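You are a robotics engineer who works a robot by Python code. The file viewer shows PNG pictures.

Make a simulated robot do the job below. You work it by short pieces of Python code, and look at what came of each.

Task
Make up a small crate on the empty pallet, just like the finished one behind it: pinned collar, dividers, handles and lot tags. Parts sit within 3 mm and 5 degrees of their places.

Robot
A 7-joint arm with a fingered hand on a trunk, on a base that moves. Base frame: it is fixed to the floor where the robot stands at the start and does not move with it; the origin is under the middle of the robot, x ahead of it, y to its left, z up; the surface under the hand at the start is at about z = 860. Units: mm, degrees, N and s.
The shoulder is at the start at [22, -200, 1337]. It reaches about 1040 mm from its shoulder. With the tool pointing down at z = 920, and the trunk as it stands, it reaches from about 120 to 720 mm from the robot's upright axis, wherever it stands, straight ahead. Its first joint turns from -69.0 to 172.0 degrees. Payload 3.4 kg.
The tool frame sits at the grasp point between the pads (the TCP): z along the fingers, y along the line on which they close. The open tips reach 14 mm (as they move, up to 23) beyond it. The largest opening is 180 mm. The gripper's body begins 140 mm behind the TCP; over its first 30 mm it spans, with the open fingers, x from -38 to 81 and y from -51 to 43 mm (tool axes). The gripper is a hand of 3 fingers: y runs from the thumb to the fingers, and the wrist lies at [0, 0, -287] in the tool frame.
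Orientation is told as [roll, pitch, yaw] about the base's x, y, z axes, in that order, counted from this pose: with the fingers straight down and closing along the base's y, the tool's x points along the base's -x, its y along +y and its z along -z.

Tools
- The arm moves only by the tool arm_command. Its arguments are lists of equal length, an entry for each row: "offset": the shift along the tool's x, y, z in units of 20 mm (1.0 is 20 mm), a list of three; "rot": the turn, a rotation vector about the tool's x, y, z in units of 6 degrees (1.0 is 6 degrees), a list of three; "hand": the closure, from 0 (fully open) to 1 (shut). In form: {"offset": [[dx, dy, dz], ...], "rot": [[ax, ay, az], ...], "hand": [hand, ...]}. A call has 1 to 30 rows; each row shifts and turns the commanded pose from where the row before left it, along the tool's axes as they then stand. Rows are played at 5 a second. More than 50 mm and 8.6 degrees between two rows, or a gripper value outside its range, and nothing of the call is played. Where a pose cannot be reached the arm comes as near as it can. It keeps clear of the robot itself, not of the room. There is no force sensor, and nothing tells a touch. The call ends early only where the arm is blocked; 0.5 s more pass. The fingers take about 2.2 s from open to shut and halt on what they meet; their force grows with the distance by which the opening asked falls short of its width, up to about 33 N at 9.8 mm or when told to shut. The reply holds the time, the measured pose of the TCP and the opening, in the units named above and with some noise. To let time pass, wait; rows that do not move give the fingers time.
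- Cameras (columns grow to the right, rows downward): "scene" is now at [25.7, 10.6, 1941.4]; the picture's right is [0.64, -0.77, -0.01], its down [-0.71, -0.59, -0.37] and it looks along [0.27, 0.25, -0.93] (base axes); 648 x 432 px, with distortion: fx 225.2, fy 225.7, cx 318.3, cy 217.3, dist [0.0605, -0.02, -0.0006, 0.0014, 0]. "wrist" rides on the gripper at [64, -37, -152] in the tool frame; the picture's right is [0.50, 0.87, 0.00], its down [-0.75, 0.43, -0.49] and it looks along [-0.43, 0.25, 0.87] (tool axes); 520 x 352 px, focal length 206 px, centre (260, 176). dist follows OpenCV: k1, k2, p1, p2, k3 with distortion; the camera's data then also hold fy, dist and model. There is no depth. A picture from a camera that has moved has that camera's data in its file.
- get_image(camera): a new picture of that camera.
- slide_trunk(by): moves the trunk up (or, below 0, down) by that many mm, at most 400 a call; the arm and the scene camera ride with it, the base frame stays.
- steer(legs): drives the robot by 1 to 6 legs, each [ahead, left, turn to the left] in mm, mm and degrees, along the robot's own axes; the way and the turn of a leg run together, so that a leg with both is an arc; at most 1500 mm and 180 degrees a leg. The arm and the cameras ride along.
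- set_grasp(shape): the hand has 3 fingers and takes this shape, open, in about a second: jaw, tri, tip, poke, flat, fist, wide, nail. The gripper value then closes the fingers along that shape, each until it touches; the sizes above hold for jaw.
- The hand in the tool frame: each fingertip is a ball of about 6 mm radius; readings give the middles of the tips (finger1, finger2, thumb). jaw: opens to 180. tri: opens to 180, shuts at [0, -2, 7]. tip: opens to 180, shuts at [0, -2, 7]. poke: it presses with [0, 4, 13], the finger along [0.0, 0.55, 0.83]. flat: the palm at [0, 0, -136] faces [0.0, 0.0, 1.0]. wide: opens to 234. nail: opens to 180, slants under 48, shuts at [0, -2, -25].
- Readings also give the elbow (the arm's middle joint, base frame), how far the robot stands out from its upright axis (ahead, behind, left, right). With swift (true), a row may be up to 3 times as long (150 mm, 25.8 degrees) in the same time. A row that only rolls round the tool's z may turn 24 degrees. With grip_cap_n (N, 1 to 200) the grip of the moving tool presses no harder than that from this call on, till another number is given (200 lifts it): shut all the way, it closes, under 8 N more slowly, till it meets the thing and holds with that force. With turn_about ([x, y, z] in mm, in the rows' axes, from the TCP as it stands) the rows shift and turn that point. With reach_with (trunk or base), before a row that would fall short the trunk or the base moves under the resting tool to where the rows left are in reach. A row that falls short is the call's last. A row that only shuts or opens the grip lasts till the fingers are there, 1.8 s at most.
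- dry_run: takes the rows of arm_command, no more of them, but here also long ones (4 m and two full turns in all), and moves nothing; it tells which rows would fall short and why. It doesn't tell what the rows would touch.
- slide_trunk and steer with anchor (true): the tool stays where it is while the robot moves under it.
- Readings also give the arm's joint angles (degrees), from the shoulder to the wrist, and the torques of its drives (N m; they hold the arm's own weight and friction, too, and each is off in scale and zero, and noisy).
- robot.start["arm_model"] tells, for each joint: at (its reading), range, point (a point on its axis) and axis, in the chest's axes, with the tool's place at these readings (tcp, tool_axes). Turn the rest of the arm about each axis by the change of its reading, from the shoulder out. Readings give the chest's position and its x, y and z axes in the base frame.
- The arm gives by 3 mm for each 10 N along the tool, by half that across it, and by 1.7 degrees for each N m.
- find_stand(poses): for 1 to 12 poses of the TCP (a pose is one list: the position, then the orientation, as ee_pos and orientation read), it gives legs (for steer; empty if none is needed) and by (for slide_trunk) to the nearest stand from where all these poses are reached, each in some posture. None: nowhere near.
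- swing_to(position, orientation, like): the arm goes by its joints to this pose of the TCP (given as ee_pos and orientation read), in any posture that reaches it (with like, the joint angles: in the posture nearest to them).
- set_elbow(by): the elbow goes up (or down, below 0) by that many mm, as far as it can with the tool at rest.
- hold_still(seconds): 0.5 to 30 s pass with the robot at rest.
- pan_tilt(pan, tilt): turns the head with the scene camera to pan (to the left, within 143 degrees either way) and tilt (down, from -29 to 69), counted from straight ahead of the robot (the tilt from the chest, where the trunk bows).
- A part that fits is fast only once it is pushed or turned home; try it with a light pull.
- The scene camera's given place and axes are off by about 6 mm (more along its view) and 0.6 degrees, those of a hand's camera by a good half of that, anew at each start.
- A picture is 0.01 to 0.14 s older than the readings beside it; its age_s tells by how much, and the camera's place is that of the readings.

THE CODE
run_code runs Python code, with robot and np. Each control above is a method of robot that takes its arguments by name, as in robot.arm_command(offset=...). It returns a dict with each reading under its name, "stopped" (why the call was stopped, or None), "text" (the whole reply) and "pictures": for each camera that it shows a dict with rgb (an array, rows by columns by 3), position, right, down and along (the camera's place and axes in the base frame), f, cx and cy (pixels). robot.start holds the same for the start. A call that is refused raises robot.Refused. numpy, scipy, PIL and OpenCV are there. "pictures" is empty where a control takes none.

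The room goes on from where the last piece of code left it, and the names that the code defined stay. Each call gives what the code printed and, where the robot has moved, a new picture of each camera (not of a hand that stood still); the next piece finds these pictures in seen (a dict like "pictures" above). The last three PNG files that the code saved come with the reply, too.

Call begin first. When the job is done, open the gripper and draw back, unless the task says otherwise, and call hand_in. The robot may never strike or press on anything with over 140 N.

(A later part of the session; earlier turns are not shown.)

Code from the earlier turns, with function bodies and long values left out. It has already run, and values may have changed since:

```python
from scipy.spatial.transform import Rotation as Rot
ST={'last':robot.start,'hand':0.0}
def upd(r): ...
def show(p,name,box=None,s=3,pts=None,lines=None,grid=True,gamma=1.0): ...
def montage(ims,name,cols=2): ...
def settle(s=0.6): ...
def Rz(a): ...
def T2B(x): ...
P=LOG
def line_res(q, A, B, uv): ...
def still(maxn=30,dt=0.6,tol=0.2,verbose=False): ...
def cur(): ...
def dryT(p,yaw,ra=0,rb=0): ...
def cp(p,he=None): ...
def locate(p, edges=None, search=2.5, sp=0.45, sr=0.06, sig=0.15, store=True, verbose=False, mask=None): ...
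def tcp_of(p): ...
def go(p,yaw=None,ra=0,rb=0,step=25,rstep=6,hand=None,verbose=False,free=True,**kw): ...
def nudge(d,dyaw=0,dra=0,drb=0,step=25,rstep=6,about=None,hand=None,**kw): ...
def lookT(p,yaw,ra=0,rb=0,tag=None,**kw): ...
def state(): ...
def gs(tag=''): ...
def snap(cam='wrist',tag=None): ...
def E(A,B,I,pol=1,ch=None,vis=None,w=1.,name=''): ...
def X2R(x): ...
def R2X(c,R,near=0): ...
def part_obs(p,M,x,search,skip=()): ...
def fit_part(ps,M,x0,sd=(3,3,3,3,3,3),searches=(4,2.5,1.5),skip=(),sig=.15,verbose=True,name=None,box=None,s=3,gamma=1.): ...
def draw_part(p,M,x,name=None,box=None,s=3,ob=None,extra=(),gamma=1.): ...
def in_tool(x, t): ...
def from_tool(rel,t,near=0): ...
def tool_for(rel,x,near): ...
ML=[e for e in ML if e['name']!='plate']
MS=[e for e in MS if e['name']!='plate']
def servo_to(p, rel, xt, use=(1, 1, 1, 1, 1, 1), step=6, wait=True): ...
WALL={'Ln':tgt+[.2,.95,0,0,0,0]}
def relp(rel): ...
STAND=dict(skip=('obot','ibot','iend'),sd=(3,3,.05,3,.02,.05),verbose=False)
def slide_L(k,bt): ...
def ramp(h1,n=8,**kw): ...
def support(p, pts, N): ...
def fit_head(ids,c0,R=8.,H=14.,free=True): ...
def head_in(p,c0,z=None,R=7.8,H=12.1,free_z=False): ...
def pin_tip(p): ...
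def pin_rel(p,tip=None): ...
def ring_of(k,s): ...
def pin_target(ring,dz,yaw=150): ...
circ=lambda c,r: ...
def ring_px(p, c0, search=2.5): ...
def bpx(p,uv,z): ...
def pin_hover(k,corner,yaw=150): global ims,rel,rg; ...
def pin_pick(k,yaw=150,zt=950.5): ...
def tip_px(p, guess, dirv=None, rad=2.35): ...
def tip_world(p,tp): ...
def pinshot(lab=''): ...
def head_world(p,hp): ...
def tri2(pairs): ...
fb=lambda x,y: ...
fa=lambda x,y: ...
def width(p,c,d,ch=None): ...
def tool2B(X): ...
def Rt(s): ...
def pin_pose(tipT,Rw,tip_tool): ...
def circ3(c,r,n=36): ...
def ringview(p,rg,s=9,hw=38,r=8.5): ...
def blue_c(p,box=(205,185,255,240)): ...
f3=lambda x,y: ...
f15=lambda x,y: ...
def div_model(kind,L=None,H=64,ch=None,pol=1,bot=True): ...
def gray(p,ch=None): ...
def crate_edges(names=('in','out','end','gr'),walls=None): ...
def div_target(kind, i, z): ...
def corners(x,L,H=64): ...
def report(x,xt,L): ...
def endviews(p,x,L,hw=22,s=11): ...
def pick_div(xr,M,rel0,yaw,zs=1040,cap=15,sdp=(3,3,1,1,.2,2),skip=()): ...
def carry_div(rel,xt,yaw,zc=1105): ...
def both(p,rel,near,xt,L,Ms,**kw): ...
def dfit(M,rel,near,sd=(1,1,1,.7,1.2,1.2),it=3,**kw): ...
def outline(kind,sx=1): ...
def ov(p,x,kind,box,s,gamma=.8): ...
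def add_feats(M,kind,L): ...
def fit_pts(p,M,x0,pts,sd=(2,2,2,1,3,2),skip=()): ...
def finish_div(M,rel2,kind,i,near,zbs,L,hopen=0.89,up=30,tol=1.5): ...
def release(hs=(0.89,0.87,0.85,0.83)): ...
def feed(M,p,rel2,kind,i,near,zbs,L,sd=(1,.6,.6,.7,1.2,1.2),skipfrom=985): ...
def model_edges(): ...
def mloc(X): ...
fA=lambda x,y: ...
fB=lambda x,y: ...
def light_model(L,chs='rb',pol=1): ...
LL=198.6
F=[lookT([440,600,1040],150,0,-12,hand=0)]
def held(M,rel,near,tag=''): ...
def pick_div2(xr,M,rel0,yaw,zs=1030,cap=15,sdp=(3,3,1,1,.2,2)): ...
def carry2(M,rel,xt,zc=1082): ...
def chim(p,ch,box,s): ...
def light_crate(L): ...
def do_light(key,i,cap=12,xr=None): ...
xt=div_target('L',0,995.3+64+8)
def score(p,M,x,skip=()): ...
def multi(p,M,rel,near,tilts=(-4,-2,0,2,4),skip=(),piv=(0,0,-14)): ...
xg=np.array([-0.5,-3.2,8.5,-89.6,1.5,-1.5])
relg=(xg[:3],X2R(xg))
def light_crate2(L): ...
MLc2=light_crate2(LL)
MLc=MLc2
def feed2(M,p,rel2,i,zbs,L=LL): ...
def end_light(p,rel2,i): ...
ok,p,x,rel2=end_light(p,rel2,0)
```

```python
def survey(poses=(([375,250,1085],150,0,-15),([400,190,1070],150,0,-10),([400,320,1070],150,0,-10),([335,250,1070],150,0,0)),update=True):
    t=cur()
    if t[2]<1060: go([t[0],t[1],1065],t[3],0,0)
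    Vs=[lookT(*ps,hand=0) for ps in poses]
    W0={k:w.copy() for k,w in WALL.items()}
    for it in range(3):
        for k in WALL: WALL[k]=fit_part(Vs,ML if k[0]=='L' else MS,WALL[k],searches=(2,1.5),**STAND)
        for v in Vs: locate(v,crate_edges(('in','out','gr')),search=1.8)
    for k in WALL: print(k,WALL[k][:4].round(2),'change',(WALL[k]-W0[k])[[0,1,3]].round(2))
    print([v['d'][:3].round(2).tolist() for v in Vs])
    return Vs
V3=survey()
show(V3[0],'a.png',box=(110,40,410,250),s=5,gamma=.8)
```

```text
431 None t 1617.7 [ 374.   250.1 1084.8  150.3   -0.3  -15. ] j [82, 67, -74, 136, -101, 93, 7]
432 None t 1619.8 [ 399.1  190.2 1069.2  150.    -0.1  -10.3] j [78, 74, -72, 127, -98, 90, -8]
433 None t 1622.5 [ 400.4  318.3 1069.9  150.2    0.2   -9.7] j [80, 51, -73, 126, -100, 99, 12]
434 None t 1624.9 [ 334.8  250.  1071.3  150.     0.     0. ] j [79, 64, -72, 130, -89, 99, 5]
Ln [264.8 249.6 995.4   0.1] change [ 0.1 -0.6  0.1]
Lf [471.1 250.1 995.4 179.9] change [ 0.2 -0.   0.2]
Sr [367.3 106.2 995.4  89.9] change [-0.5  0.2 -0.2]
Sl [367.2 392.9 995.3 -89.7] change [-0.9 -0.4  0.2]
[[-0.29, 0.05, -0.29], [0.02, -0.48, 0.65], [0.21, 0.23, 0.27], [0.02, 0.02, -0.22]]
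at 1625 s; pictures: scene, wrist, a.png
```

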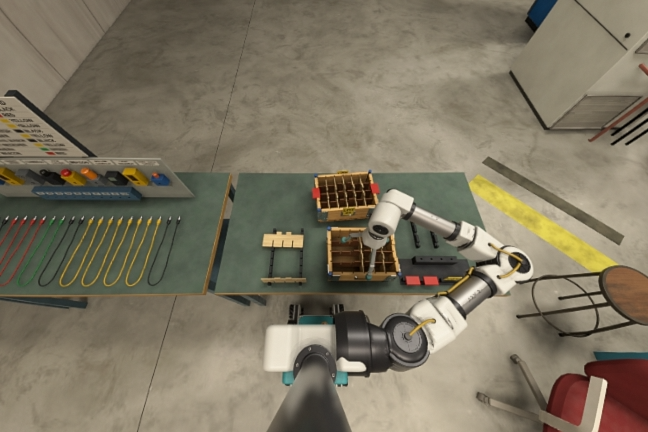

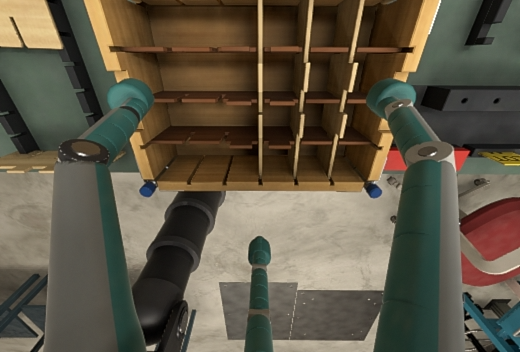

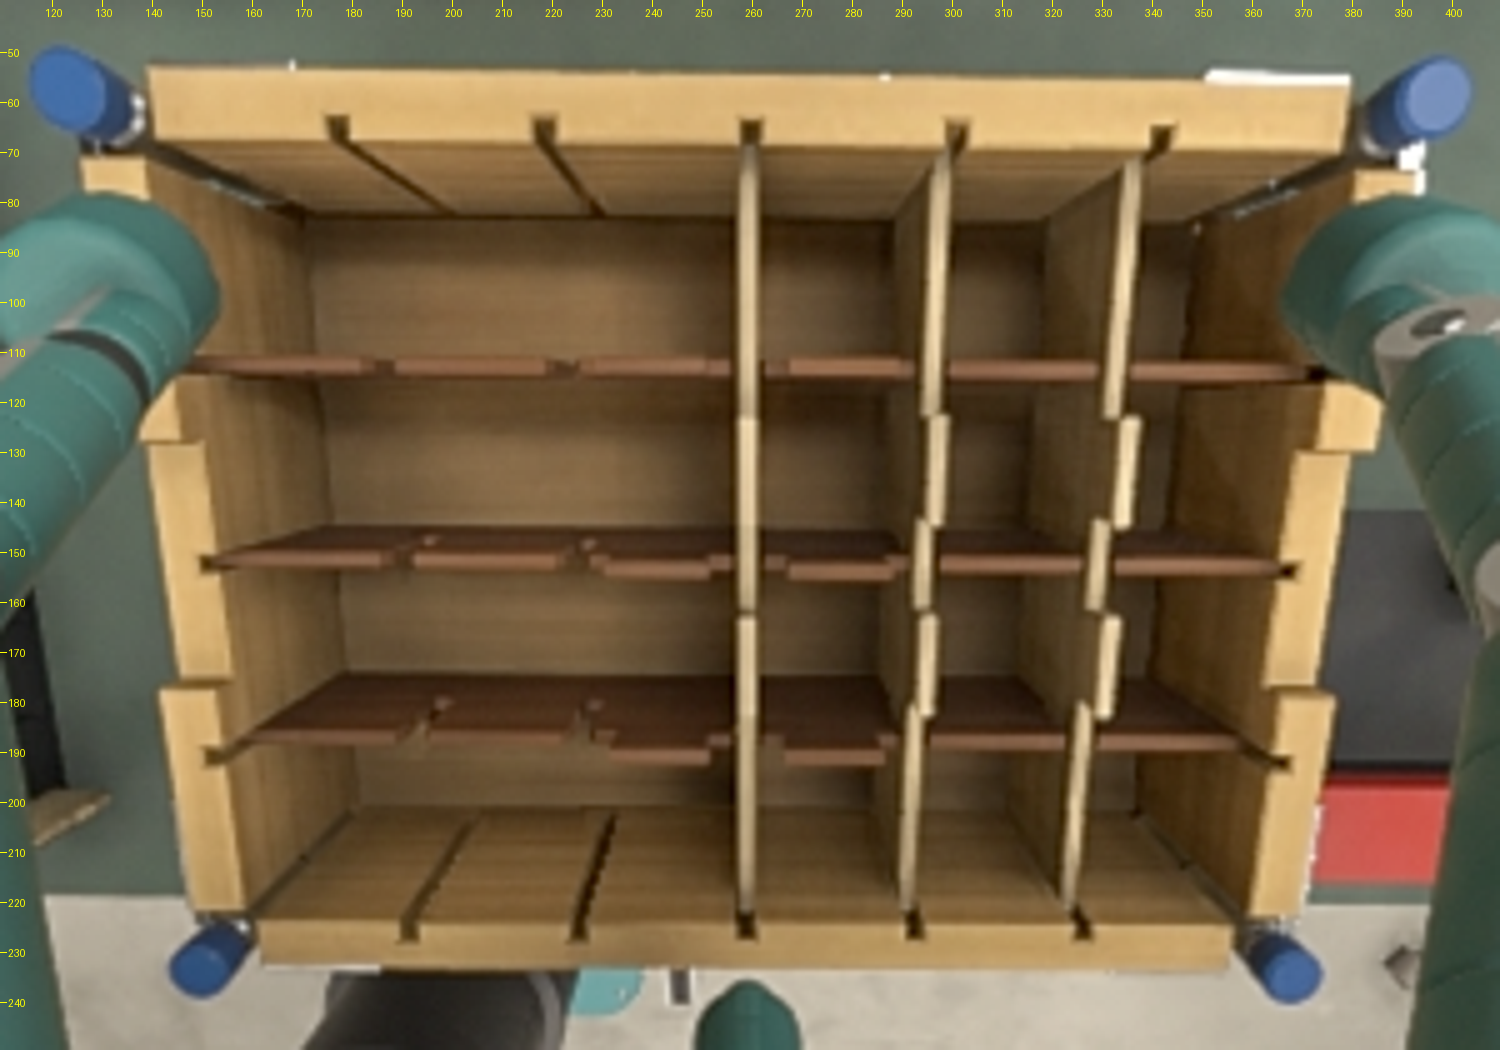

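```python
p,x,rel2=do_light('L4',1)
c=corners(x,LL)
if abs(c[0,2]-c[1,2])<9: ok,p,x,rel2=end_light(p,rel2,1); print(ok)
```

```text
t 1638.8 [253.4 599.8 962.4  90.2  -0.2   0.1] off [-2.2 -0.4  0.4  0.2 -0.2  0.1] j [76, 2, -90, 110, -104, 94, 108]
fit [256.56, 599.8, 931.28, -0.02, 0.06, -0.34] sd [0.14, 0.28, 0.71, 0.05, 0.18, 0.1] n 24 rms 0.98
  hover rel [-0.17, -2.8, -31.44, -90.22, -0.39, -0.22]
  mid rel [-0.72, -1.38, -7.76, -89.75, -0.46, -0.33]
  down rel [-0.05, -3.09, 8.48, -89.78, -0.49, -0.34]
   grip w 11.7 [[3.8, 4.1, 4.8], [-4.8, 3.8, 5.5], [-0.3, -8.1, 5.7]] rel [0.08, -2.14, 9.22, -89.8, -0.72, -0.25]
   lift w 11.6 [[4.1, 3.0, 4.8], [-5.3, 2.4, 3.9], [-0.5, -9.6, 6.1]] rel [-0.15, -3.34, 9.06, -90.04, 0.92, -0.92]
   lift2 w 11.1 [[4.1, 3.0, 4.8], [-5.2, 4.5, 5.2], [0.3, -7.3, 5.1]] rel [0.02, -2.71, 9.15, -90.14, 0.73, -0.3]
   up w 11.1 [[4.1, 3.0, 4.8], [-5.2, 4.5, 5.2], [0.3, -7.3, 5.1]] rel [0.56, -3.01, 10.59, -90.07, 0.88, 0.11]
   turned w 11.1 [[4.1, 3.0, 4.8], [-5.0, 2.9, 5.0], [0.0, -9.5, 4.6]] rel [0.07, -3.07, 9.59, -89.79, 1.08, -0.39]
t 1668.5 [ 368.9  292.  1062.4  179.6    1.2   -0.3] off [ 0.8 -1.   0.7 -0.3  0.1  0.1] j [82, 56, -76, 124, -90, 97, -22]
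 w 11.1 tips [[4.1, 3.0, 4.8], [-5.0, 2.9, 5.0], [0.0, -9.5, 4.6]]
fit [367.45, 295.41, 1071.85, 90.19, -0.3, -0.72] sd [0.14, 0.11, 0.48, 0.05, 0.07, 0.2] n 26 rms 1.00
   rel [1.02, -3.25, 9.96, -89.5, 1.51, 0.42] d [-0.33, -0.07, -0.15, -0.04, -0.02, 0.1]
   ends: across -0.66 -0.84 along -0.32 -0.34  z 1009.1 1006.6  lean 0.30
zb 1001 d [ 0.3  0.4 -6.9 -0.   0.2  0.6]
fit [367.48, 296.09, 1065.12, 90.2, -0.28, -0.75] sd [0.14, 0.11, 0.49, 0.05, 0.07, 0.2] n 26 rms 0.98
   rel [1.02, -3.23, 9.92, -89.48, 1.51, 0.45] d [-0.47, -0.06, -0.79, -0.04, -0.04, 0.06]
   ends: across 0.05 -0.17 along -0.39 -0.41  z 1002.4 999.8  lean 0.28
   tq [22.95, 1.92, 6.41, 1.95, 0.69, -0.08, 0.03] [[4.1, 3.0, 4.8], [-5.0, 2.9, 5.0], [0.0, -9.5, 4.6]]
zb 997 d [ 0.3 -0.2 -4.1 -0.1  0.2  0.6]
fit [367.14, 295.99, 1059.92, 90.36, 0.42, -0.72] sd [0.13, 0.1, 0.5, 0.04, 0.08, 0.19] n 27 rms 0.97
   rel [1.07, -2.8, 8.09, -89.32, 1.43, 1.35] d [-0.22, -0.03, -0.47, -0.06, -0.03, 0.03]
   ends: across 1.00 0.25 along -0.02 -0.03  z 997.2 994.7  lean -0.42
   tq [22.98, 2.26, 6.57, 2.27, 0.69, -0.05, 0.03] [[4.1, 3.0, 4.8], [-5.0, 2.9, 5.0], [0.0, -9.5, 4.6]]
zb 991 d [ 0.6 -0.2 -4.9 -0.2 -0.3  0.6]
fit [368.29, 295.38, 1054.17, 90.25, 0.15, 0.17] sd [0.13, 0.1, 0.49, 0.04, 0.08, 0.18] n 26 rms 0.81
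   rel [1.08, -2.73, 7.99, -89.44, 1.11, 1.13] d [-0.14, -0.79, -0.35, -0.05, -0.02, 0.02]
   ends: across -0.10 -0.48 along -0.18 -0.18  z 989.9 990.5  lean -0.15
   tq [22.48, 1.87, 6.57, 2.24, 0.63, -0.01, 0.02] [[4.1, 3.0, 4.8], [-5.0, 2.9, 5.0], [0.0, -9.5, 4.6]]
zb 986 d [-0.3  0.4 -4.2 -0.1 -0.1 -0.1]
fit [367.6, 295.89, 1049.95, 90.43, -0.15, -0.36] sd [0.15, 0.11, 0.53, 0.04, 0.08, 0.19] n 26 rms 0.80
   rel [1.01, -2.82, 8.16, -89.26, 1.43, 1.61] d [0.08, -0.72, -0.91, -0.02, -0.04, 0.0]
   ends: across 0.39 -0.60 along -0.08 -0.09  z 986.6 985.3  lean 0.15
   tq [22.57, 1.66, 6.46, 2.32, 0.8, -0.02, 0.03] [[4.1, 3.0, 4.8], [-3.3, 3.0, 4.4], [0.0, -9.5, 4.6]]
zb 974 d [  0.2  -0.  -12.   -0.1   0.1   0.1]
fit [368.29, 296.1, 1039.13, 90.14, -0.19, 1.51] sd [0.26, 0.1, 0.43, 0.11, 0.07, 0.55] n 23 rms 0.60
   rel [1.56, -2.99, 8.75, -89.59, 1.52, -0.22] d [-0.25, -0.16, -0.27, -0.0, -0.01, -0.02]
   ends: across 0.07 0.07 along 1.36 1.29  z 972.5 977.8  lean 0.18
   tq [22.98, 2.17, 6.32, 2.6, 0.71, 0.0, 0.01] [[4.1, 3.0, 4.8], [-3.3, 3.0, 4.4], [0.0, -9.5, 4.6]]
CHECK
False
at 1677 s; pictures: scene, wrist, a.png, b.png
```

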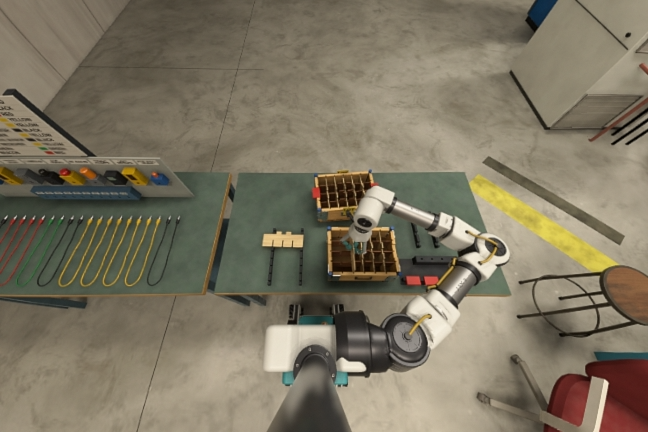

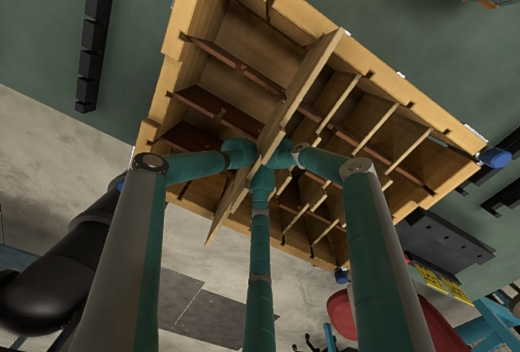

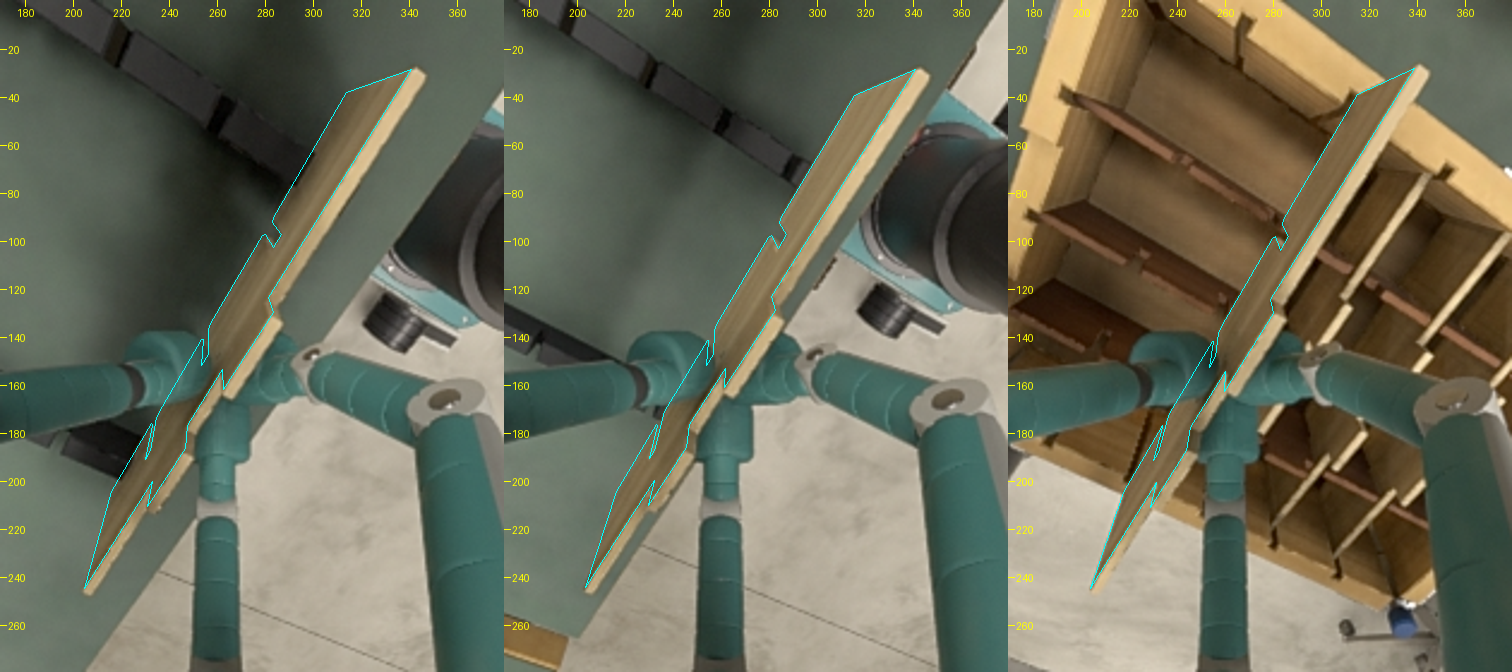

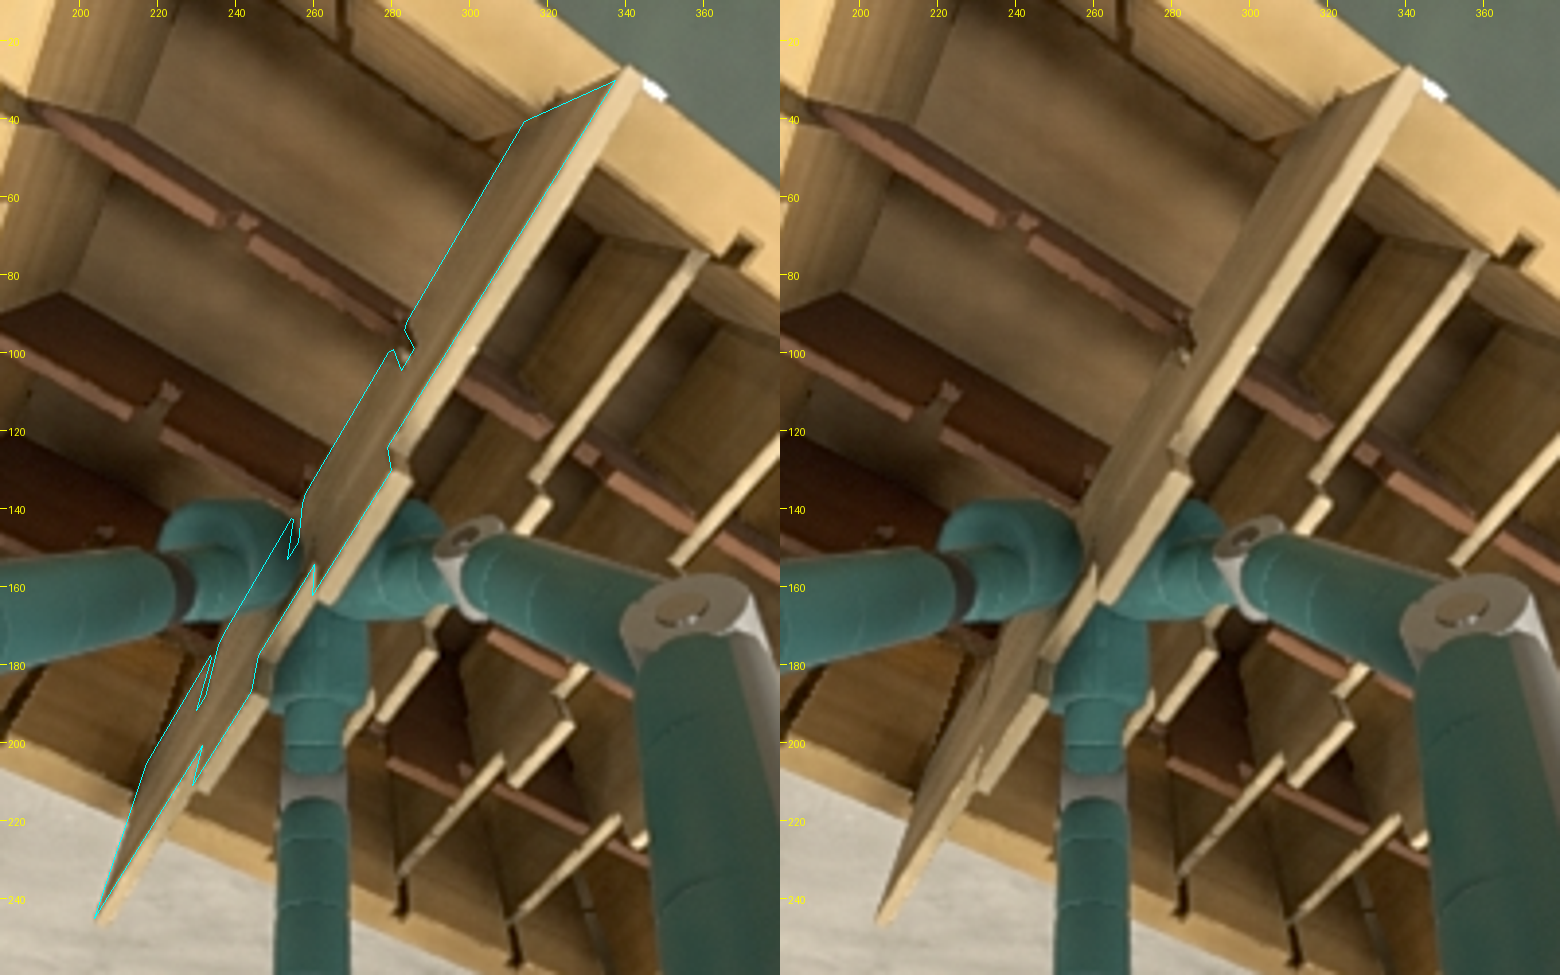

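```python
nudge([0,0,-18],step=4); still(dt=.5); state()
p=snap(); ims=[show(p,None,box=(180,10,380,260),s=3.9,gamma=.8)]
tq=ST['last']['joint torques']
if abs(tq[4]-0.7)<0.35 and abs(tq[5])<0.35:
    release(); nudge([0,0,22],step=8); still(dt=.5)
    p=snap(); locate(p,crate_edges(('in','out','gr')),search=2.0); x=div_target('L',1,979.5)
    ims.append(ov(p,x,'L',(180,10,380,260),3.9))
montage(ims,'b.png',2)
```

```text
t 1679.8 tcp [ 370.1  293.6 1012.   179.8    1.3    1.3] cmd [ 369.3  293.  1011.8  179.3    1.2    1.4] w 11.0 tips [[4.1, 3.0, 4.8], [-3.3, 3.0, 4.4], [0.0, -9.5, 4.6]] tq [22.98, 2.77, 6.39, 2.84, 0.69, -0.01, 0.03]
0.89 w 20.0 tips [[14.0, 8.1, 7.2], [-14.1, 8.1, 6.9], [0.4, -16.1, 7.6]]
at 1685 s; pictures: scene, wrist, b.png
```

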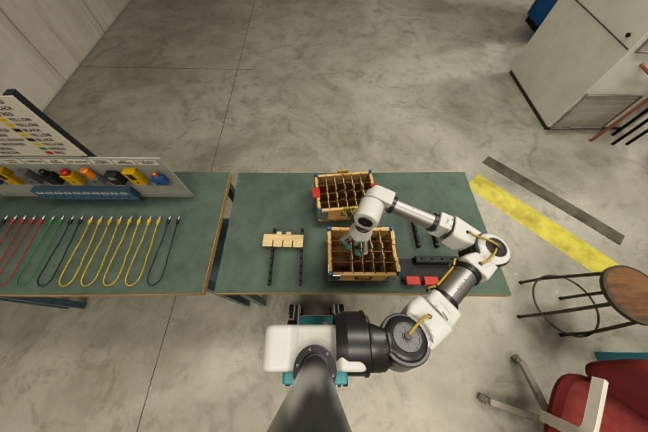

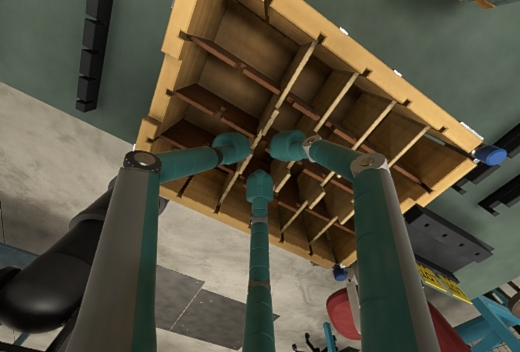

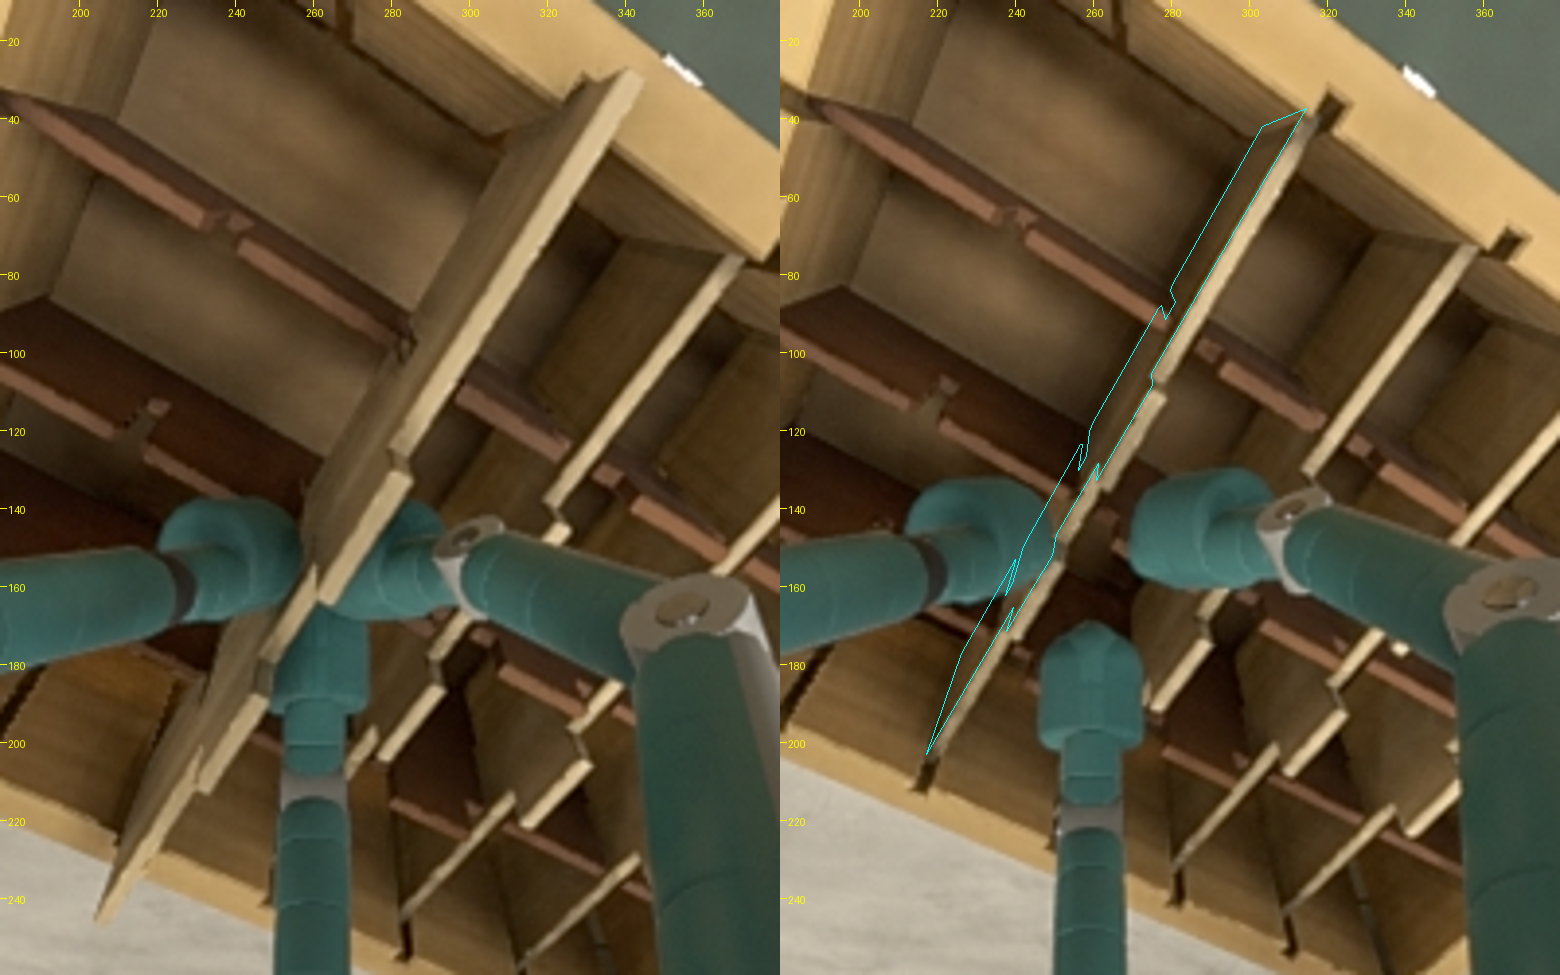

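```python
fA=lambda x,y:(110+x/3.2-.5,20+y/3.2-.5); fB=lambda x,y:(110+x/3.2-.5,20+(y-768)/3.2-.5)
C={}
for nm,a_,b_ in [('topL',(212,260),(187,1076)),('topR',(659,277),(673,1093)),('botL',(224,406),(220,1205)),('botR',(645,422),(644,1220)),('railL',(305,180),(279,985)),('railR',(661,182),(686,988))]:
    C[nm],e=tri2([(F[0],fA(*a_)),(F[1],fB(*b_))]); print(nm,C[nm].round(1),round(e,2))
for uv in [f3(590,366),f3(630,366),f3(590,392),f3(628,392),f3(937,367),f3(970,367)]: print(bpx(P[318],uv,884).round(1))
print(bpx(P[318],f3(780,263),860))
upd(robot.pan_tilt(pan=140,tilt=55)); s1=snap('scene'); upd(robot.pan_tilt(pan=-140,tilt=55)); s2=snap('scene'); upd(robot.pan_tilt(pan=0,tilt=62))
montage([show(s1,None,s=1.2),show(s2,None,s=1.2)],'a.png',2)
```

```text
topL [492.2 720.3 890.2] 0.3
topR [486.3 520.7 890.6] 0.32
botL [426.4 723.7 888.9] 0.4
botR [420.5 521.5 890.5] 0.4
railL [526.  677.8 883. ] 0.45
railR [526.  521.8 883.6] 0.54
[243.  523.4 884. ]
[243.  539.7 884. ]
[254.5 521.3 884. ]
[254.4 537.2 884. ]
[242.9 664.5 884. ]
[242.8 677.9 884. ]
[209.2 600.6 860. ]
at 1694 s; pictures: scene, wrist, a.png
```

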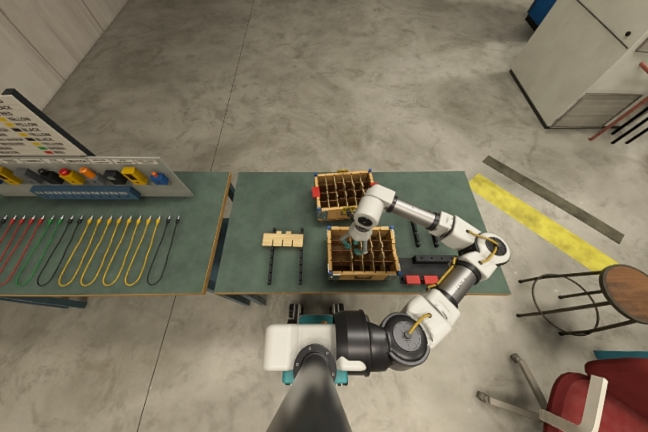

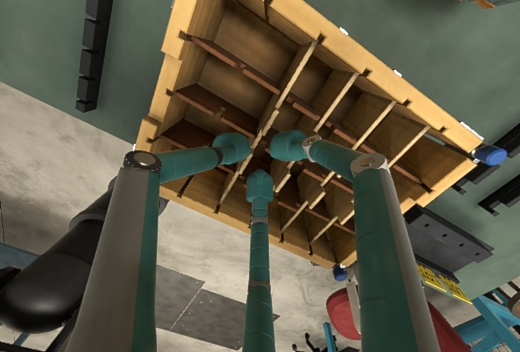

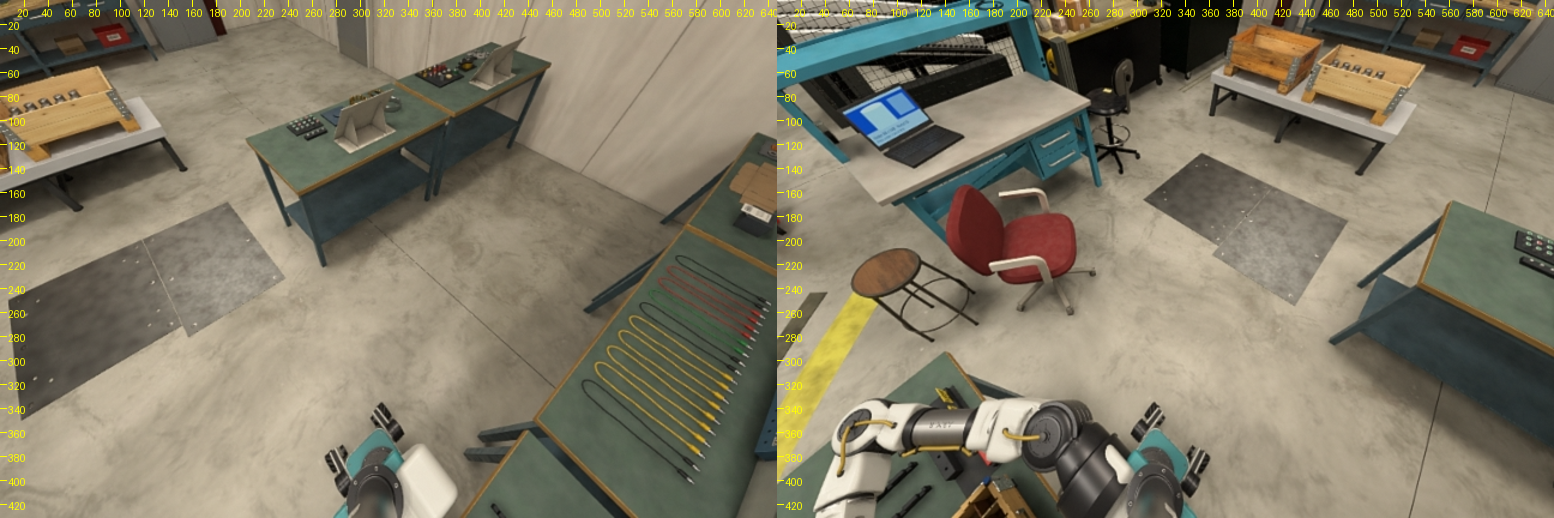

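```python
go([370,300,1060],180,0,0)
go([456,620,1030],180,0,0,hand=0.94)
print(dryT([459,745,893],180))
go([459.3,745,930],180,0,0,verbose=True)
go([459.3,745,893],180,0,0,step=8,verbose=True)
p=snap(); ims=[show(p,None,s=1.5,gamma=.8)]
nudge([-0.7,-34,0],step=3); still(dt=.5); state()
p=snap(); ims.append(show(p,None,s=1.5,gamma=.8))
nudge([0,6,0],step=3); go([459,720,960],180,0,0)
G=[lookT([440,600,1020],150,0,-12,hand=0)]
ims.append(show(G[0],None,s=1.5,gamma=.8)); montage(ims,'a.png',2)
```

```text
every row is in reach
t 1704.2 [457.7 743.8 929.3 180.    0.    0. ] off [-1.6 -1.2 -0.7  0.   0.   0. ] j [75, -17, -87, 53, -106, 87, -20]
t 1706.7 [459.4 744.7 892.9 180.    0.1   0. ] off [ 0.1 -0.3 -0.1  0.   0.1  0. ] j [72, -17, -89, 51, -107, 84, -21]
t 1710.7 tcp [457.4 710.3 893.9 180.    0.1   0. ] cmd [458.6 710.9 893.  180.    0.    0. ] w 11.0 tips [[10.2, 5.3, 7.0], [-9.8, 5.9, 8.0], [-0.7, -11.9, 7.4]] tq [29.61, -3.51, 6.11, 4.66, 0.61, 0.03, 0.01]
455 None t 1718.4 [ 440.5  600.  1020.6  150.2   -0.1  -12.2] j [83, 6, -84, 96, -110, 96, 28]
at 1718 s; pictures: scene, wrist, a.png
```

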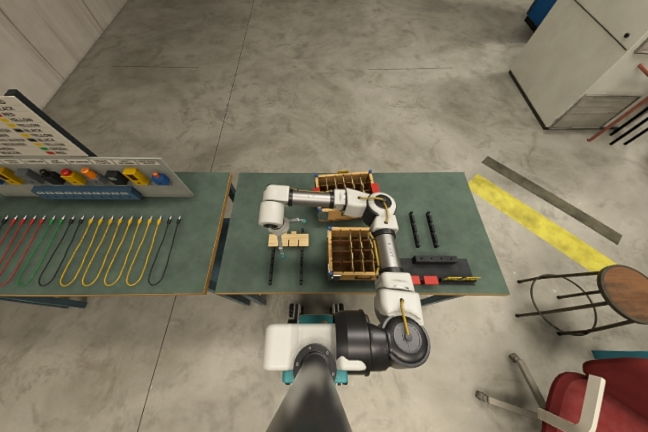

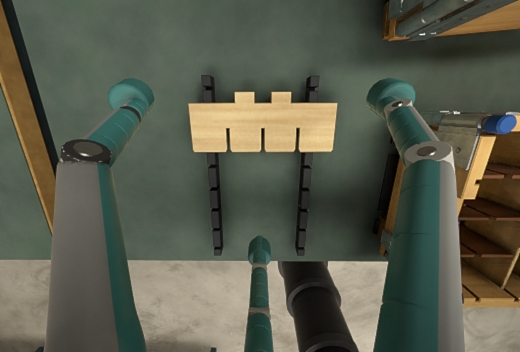

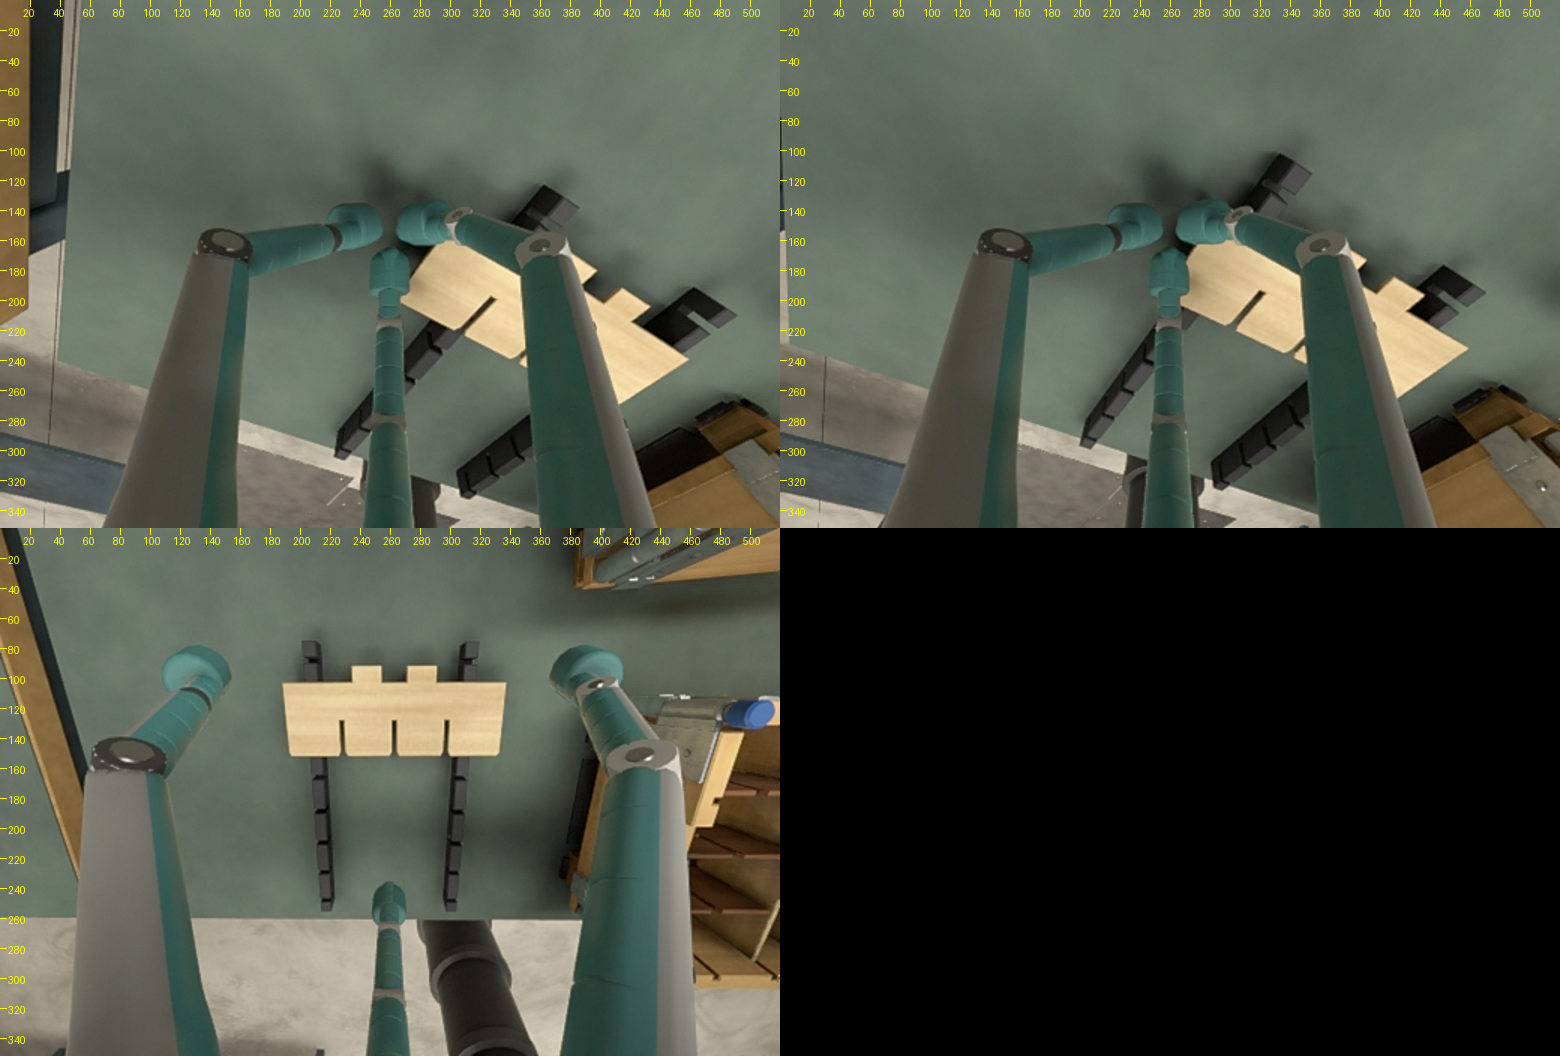

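```python
def flat_model(L=LL):
    h=L/2; M=[]
    for y0,y1 in [(-h+3,-82),(-58,-41),(41,58),(82,h-3)]: M.append(E([32,y0,0],[32,y1,0],[0,y0,0],1,'r',None,1,'top'))
    for y0,y1 in [(-35,-14),(14,35)]: M.append(E([46,y0,0],[46,y1,0],[0,y0,0],1,'r',None,1,'ear'))
    for y0,y1 in [(-h+4,-82),(-43,-6),(6,43),(82,h-4)]: M.append(E([-32,y0,0],[-32,y1,0],[0,y0,0],1,'r',None,1,'bot'))
    for s in (1,-1): M.append(E([-28,s*h,0],[29,s*h,0],[0,0,0],1,'r',None,1,'end'))
    return M
MF=flat_model()
xf=fit_part(G[0],MF,[456,596,888,0,0,0],sd=(5,5,.3,3,.1,.1))
RELF=(np.array([0,-13.7,-5.0]),Rz(-90))   # plate centre (top face) in the hand frame
t1=tool_for(RELF,xf,90); print(t1)
go([t1[0],t1[1],980],t1[3],0,0,hand=0.455)
go([t1[0],t1[1],912],t1[3],0,0,step=10,verbose=True); gs()
p=snap(); xf=fit_part(p,MF,xf,sd=(3,3,.3,3,.1,.1),name='a.png',box=(130,20,400,280),s=4.5); print(relp(in_tool(xf,tcp_of(p))))
```

```text
fit [459.18, 597.11, 888.38, 0.48, -0.0, 0.01] sd [0.08, 0.19, 0.3, 0.08, 0.1, 0.1] n 24 rms 2.07
[445.5 597.  893.4  90.5  -0.    0. ]
t 1725.0 [446.7 598.4 911.1  90.6   0.1  -0.3] off [ 1.3  1.4 -0.9  0.1  0.1 -0.3] j [69, 6, -82, 83, -112, 92, 74]
 w 98.1 tips [[48.2, 28.3, 6.4], [-47.2, 27.2, 7.2], [0.1, -55.5, 7.6]]
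fit [458.89, 596.04, 888.92, 0.53, 0.05, 0.03] sd [0.06, 0.1, 0.28, 0.05, 0.1, 0.1] n 21 rms 1.89
[-2.54, -12.7, -21.87, -90.02, 0.3, 0.07]
at 1725 s; pictures: scene, wrist, a.png
```

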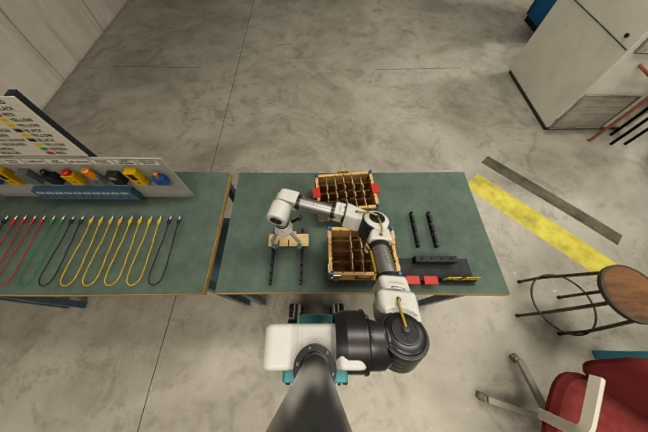

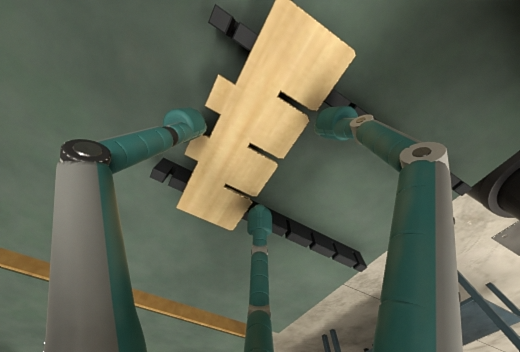

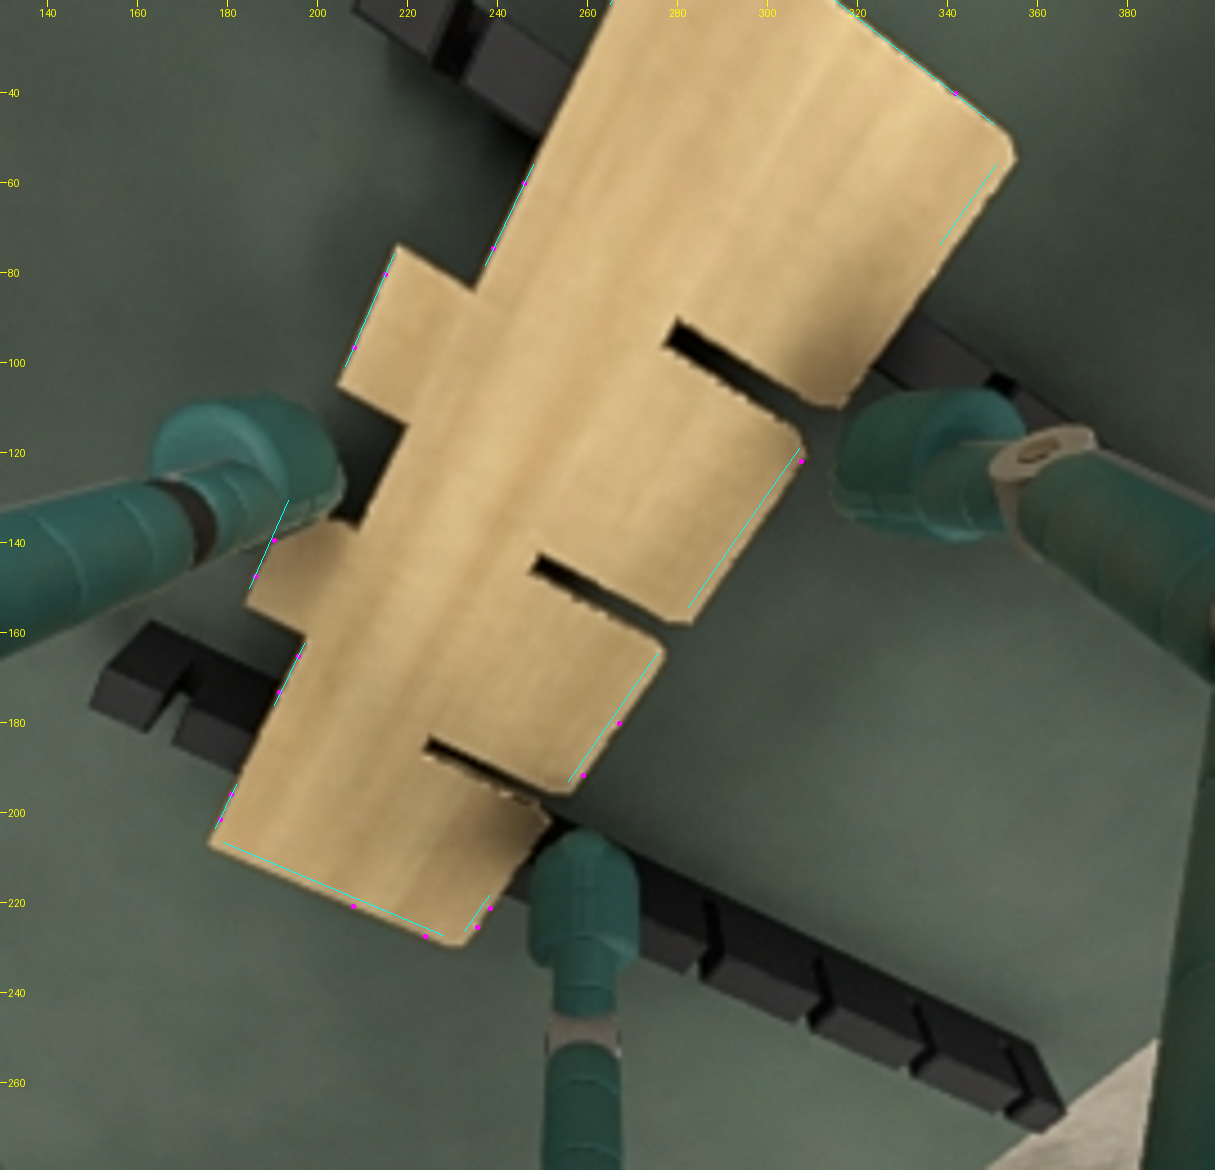

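```python
def flat_model(L=LL,H=64):
    h=L/2; M=[]; w=H/2
    for y0,y1 in [(-h+3,-82),(-58,-41),(41,58),(82,h-3)]: M.append(E([w,y0,0],[w,y1,0],[0,y0,0],1,'r',None,1,'top'))
    for y0,y1 in [(-35,-14),(14,35)]: M.append(E([w+14,y0,0],[w+14,y1,0],[0,y0,0],1,'r',None,1,'ear'))
    for y0,y1 in [(-h+4,-82),(-43,-6),(6,43),(82,h-4)]: M.append(E([-w,y0,0],[-w,y1,0],[0,y0,0],1,'r',None,1,'bot'))
    for s in (1,-1): M.append(E([-w+4,s*h,0],[w-3,s*h,0],[0,0,0],1,'r',None,1,'end'))
    return M
for L_,H_ in [(199,64),(199,65),(199,66),(200.5,65),(200.5,66)]:
    print(L_,H_,end=' '); fit_part([p],flat_model(L_,H_),xf,sd=(3,3,3,3,1,1)); print('     ',end=''); fit_part([p,G[0]],flat_model(L_,H_),xf,sd=(3,3,3,3,1,1))
```

```text
199 64 fit [458.53, 597.39, 892.65, 0.6, -0.99, 1.77] sd [0.1, 0.1, 0.14, 0.06, 0.18, 0.62] n 24 rms 1.30
     fit [458.77, 597.21, 892.83, 0.5, -0.73, 2.92] sd [0.07, 0.11, 0.15, 0.04, 0.16, 0.58] n 48 rms 1.57
199 65 fit [458.2, 596.87, 891.32, 0.54, -0.27, 0.67] sd [0.06, 0.09, 0.13, 0.04, 0.13, 0.41] n 24 rms 0.88
     fit [458.3, 596.81, 891.43, 0.5, -0.17, 1.16] sd [0.06, 0.09, 0.13, 0.04, 0.14, 0.44] n 48 rms 1.22
199 66 fit [457.92, 596.31, 890.07, 0.45, 0.58, -0.18] sd [0.06, 0.11, 0.15, 0.04, 0.14, 0.4] n 24 rms 0.98
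     fit [458.0, 596.26, 889.95, 0.43, 0.51, 0.24] sd [0.05, 0.09, 0.16, 0.03, 0.14, 0.44] n 48 rms 1.01
200.5 65 fit [458.26, 597.58, 890.78, 0.53, -0.54, 1.46] sd [0.08, 0.09, 0.14, 0.05, 0.16, 0.53] n 24 rms 1.08
     fit [458.36, 597.51, 890.99, 0.51, -0.41, 2.01] sd [0.07, 0.1, 0.15, 0.04, 0.16, 0.52] n 48 rms 1.39
200.5 66 fit [457.9, 597.07, 889.46, 0.48, 0.12, 0.14] sd [0.05, 0.09, 0.13, 0.04, 0.12, 0.35] n 24 rms 0.64
     fit [457.96, 597.04, 889.5, 0.47, 0.11, 0.28] sd [0.05, 0.09, 0.13, 0.03, 0.12, 0.36] n 48 rms 1.03
at 1725 s; pictures: none, as the robot has not moved
```

```python
MF=flat_model(200.3,66)
xf=fit_part(p,MF,xf,sd=(3,3,3,3,.1,.1))
RELF=(np.array([0,-13.8,-4.3]),Rz(-90))
print(servo_to(p,RELF,np.r_[xf[:4],0,0],use=(1,1,1,1,0,0),step=4)); state()
p=snap(); xf=fit_part(p,MF,xf,sd=(3,3,3,3,.3,.3)); relf=in_tool(xf,tcp_of(p)); print(relp(relf))
ims=[show(p,None,box=(130,20,400,280),s=1.9)]
ramp(0.58,n=8,grip_cap_n=7); settle(1.0); gs()
p=snap(); xf=fit_part(p,MF,xf,sd=(3,3,3,3,1,1)); relf=in_tool(xf,tcp_of(p)); print(relp(relf))
ims.append(show(p,None,box=(130,20,400,280),s=1.9))
nudge([0,0,10],step=2.5); still(dt=.5); gs()
p=snap(); xf=fit_part(p,MF,from_tool(relf,tcp_of(p),0),sd=(3,3,5,3,3,3),searches=(6,3,1.5)); relf=in_tool(xf,tcp_of(p)); print(relp(relf))
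ims.append(draw_part(p,MF,xf,None,(130,20,400,280),1.9)); montage(ims,'a.png',3)
```

```text
fit [457.9, 597.01, 889.58, 0.49, 0.1, 0.03] sd [0.04, 0.07, 0.12, 0.04, 0.07, 0.1] n 24 rms 0.68
[ -2.   -1.5 -16.8  -0.1  -0.    0. ]
t 1727.5 tcp [444.6 596.8 894.3  90.6   0.   -0.3] cmd [443.9 595.9 894.9  90.4   0.   -0.1] w 98.1 tips [[48.2, 28.3, 6.4], [-47.2, 27.2, 7.2], [0.1, -55.5, 7.6]] tq [29.96, -2.65, 6.84, 6.01, 0.65, -0.01, 0.03]
fit [458.55, 596.49, 889.52, 0.51, 0.11, -0.02] sd [0.04, 0.08, 0.1, 0.04, 0.09, 0.22] n 24 rms 0.62
[-0.12, -13.98, -4.68, -90.07, 0.3, -0.07]
 w 79.1 tips [[33.1, 20.6, 6.8], [-32.8, 21.1, 6.9], [0.1, -52.9, 7.1]]
fit [460.63, 596.2, 889.64, 0.7, 0.14, 0.2] sd [0.05, 0.08, 0.11, 0.03, 0.1, 0.31] n 24 rms 0.50
[-0.43, -15.94, -4.53, -89.87, 0.52, -0.05]
 w 79.3 tips [[33.1, 20.6, 6.8], [-32.8, 21.1, 6.9], [0.1, -52.9, 7.1]]
fit [459.59, 596.16, 900.25, 0.66, 0.11, 0.35] sd [0.05, 0.08, 0.11, 0.03, 0.1, 0.33] n 24 rms 0.49
[-0.41, -15.98, -4.53, -89.9, 0.6, -0.02]
at 1733 s; pictures: scene, wrist, a.png
```

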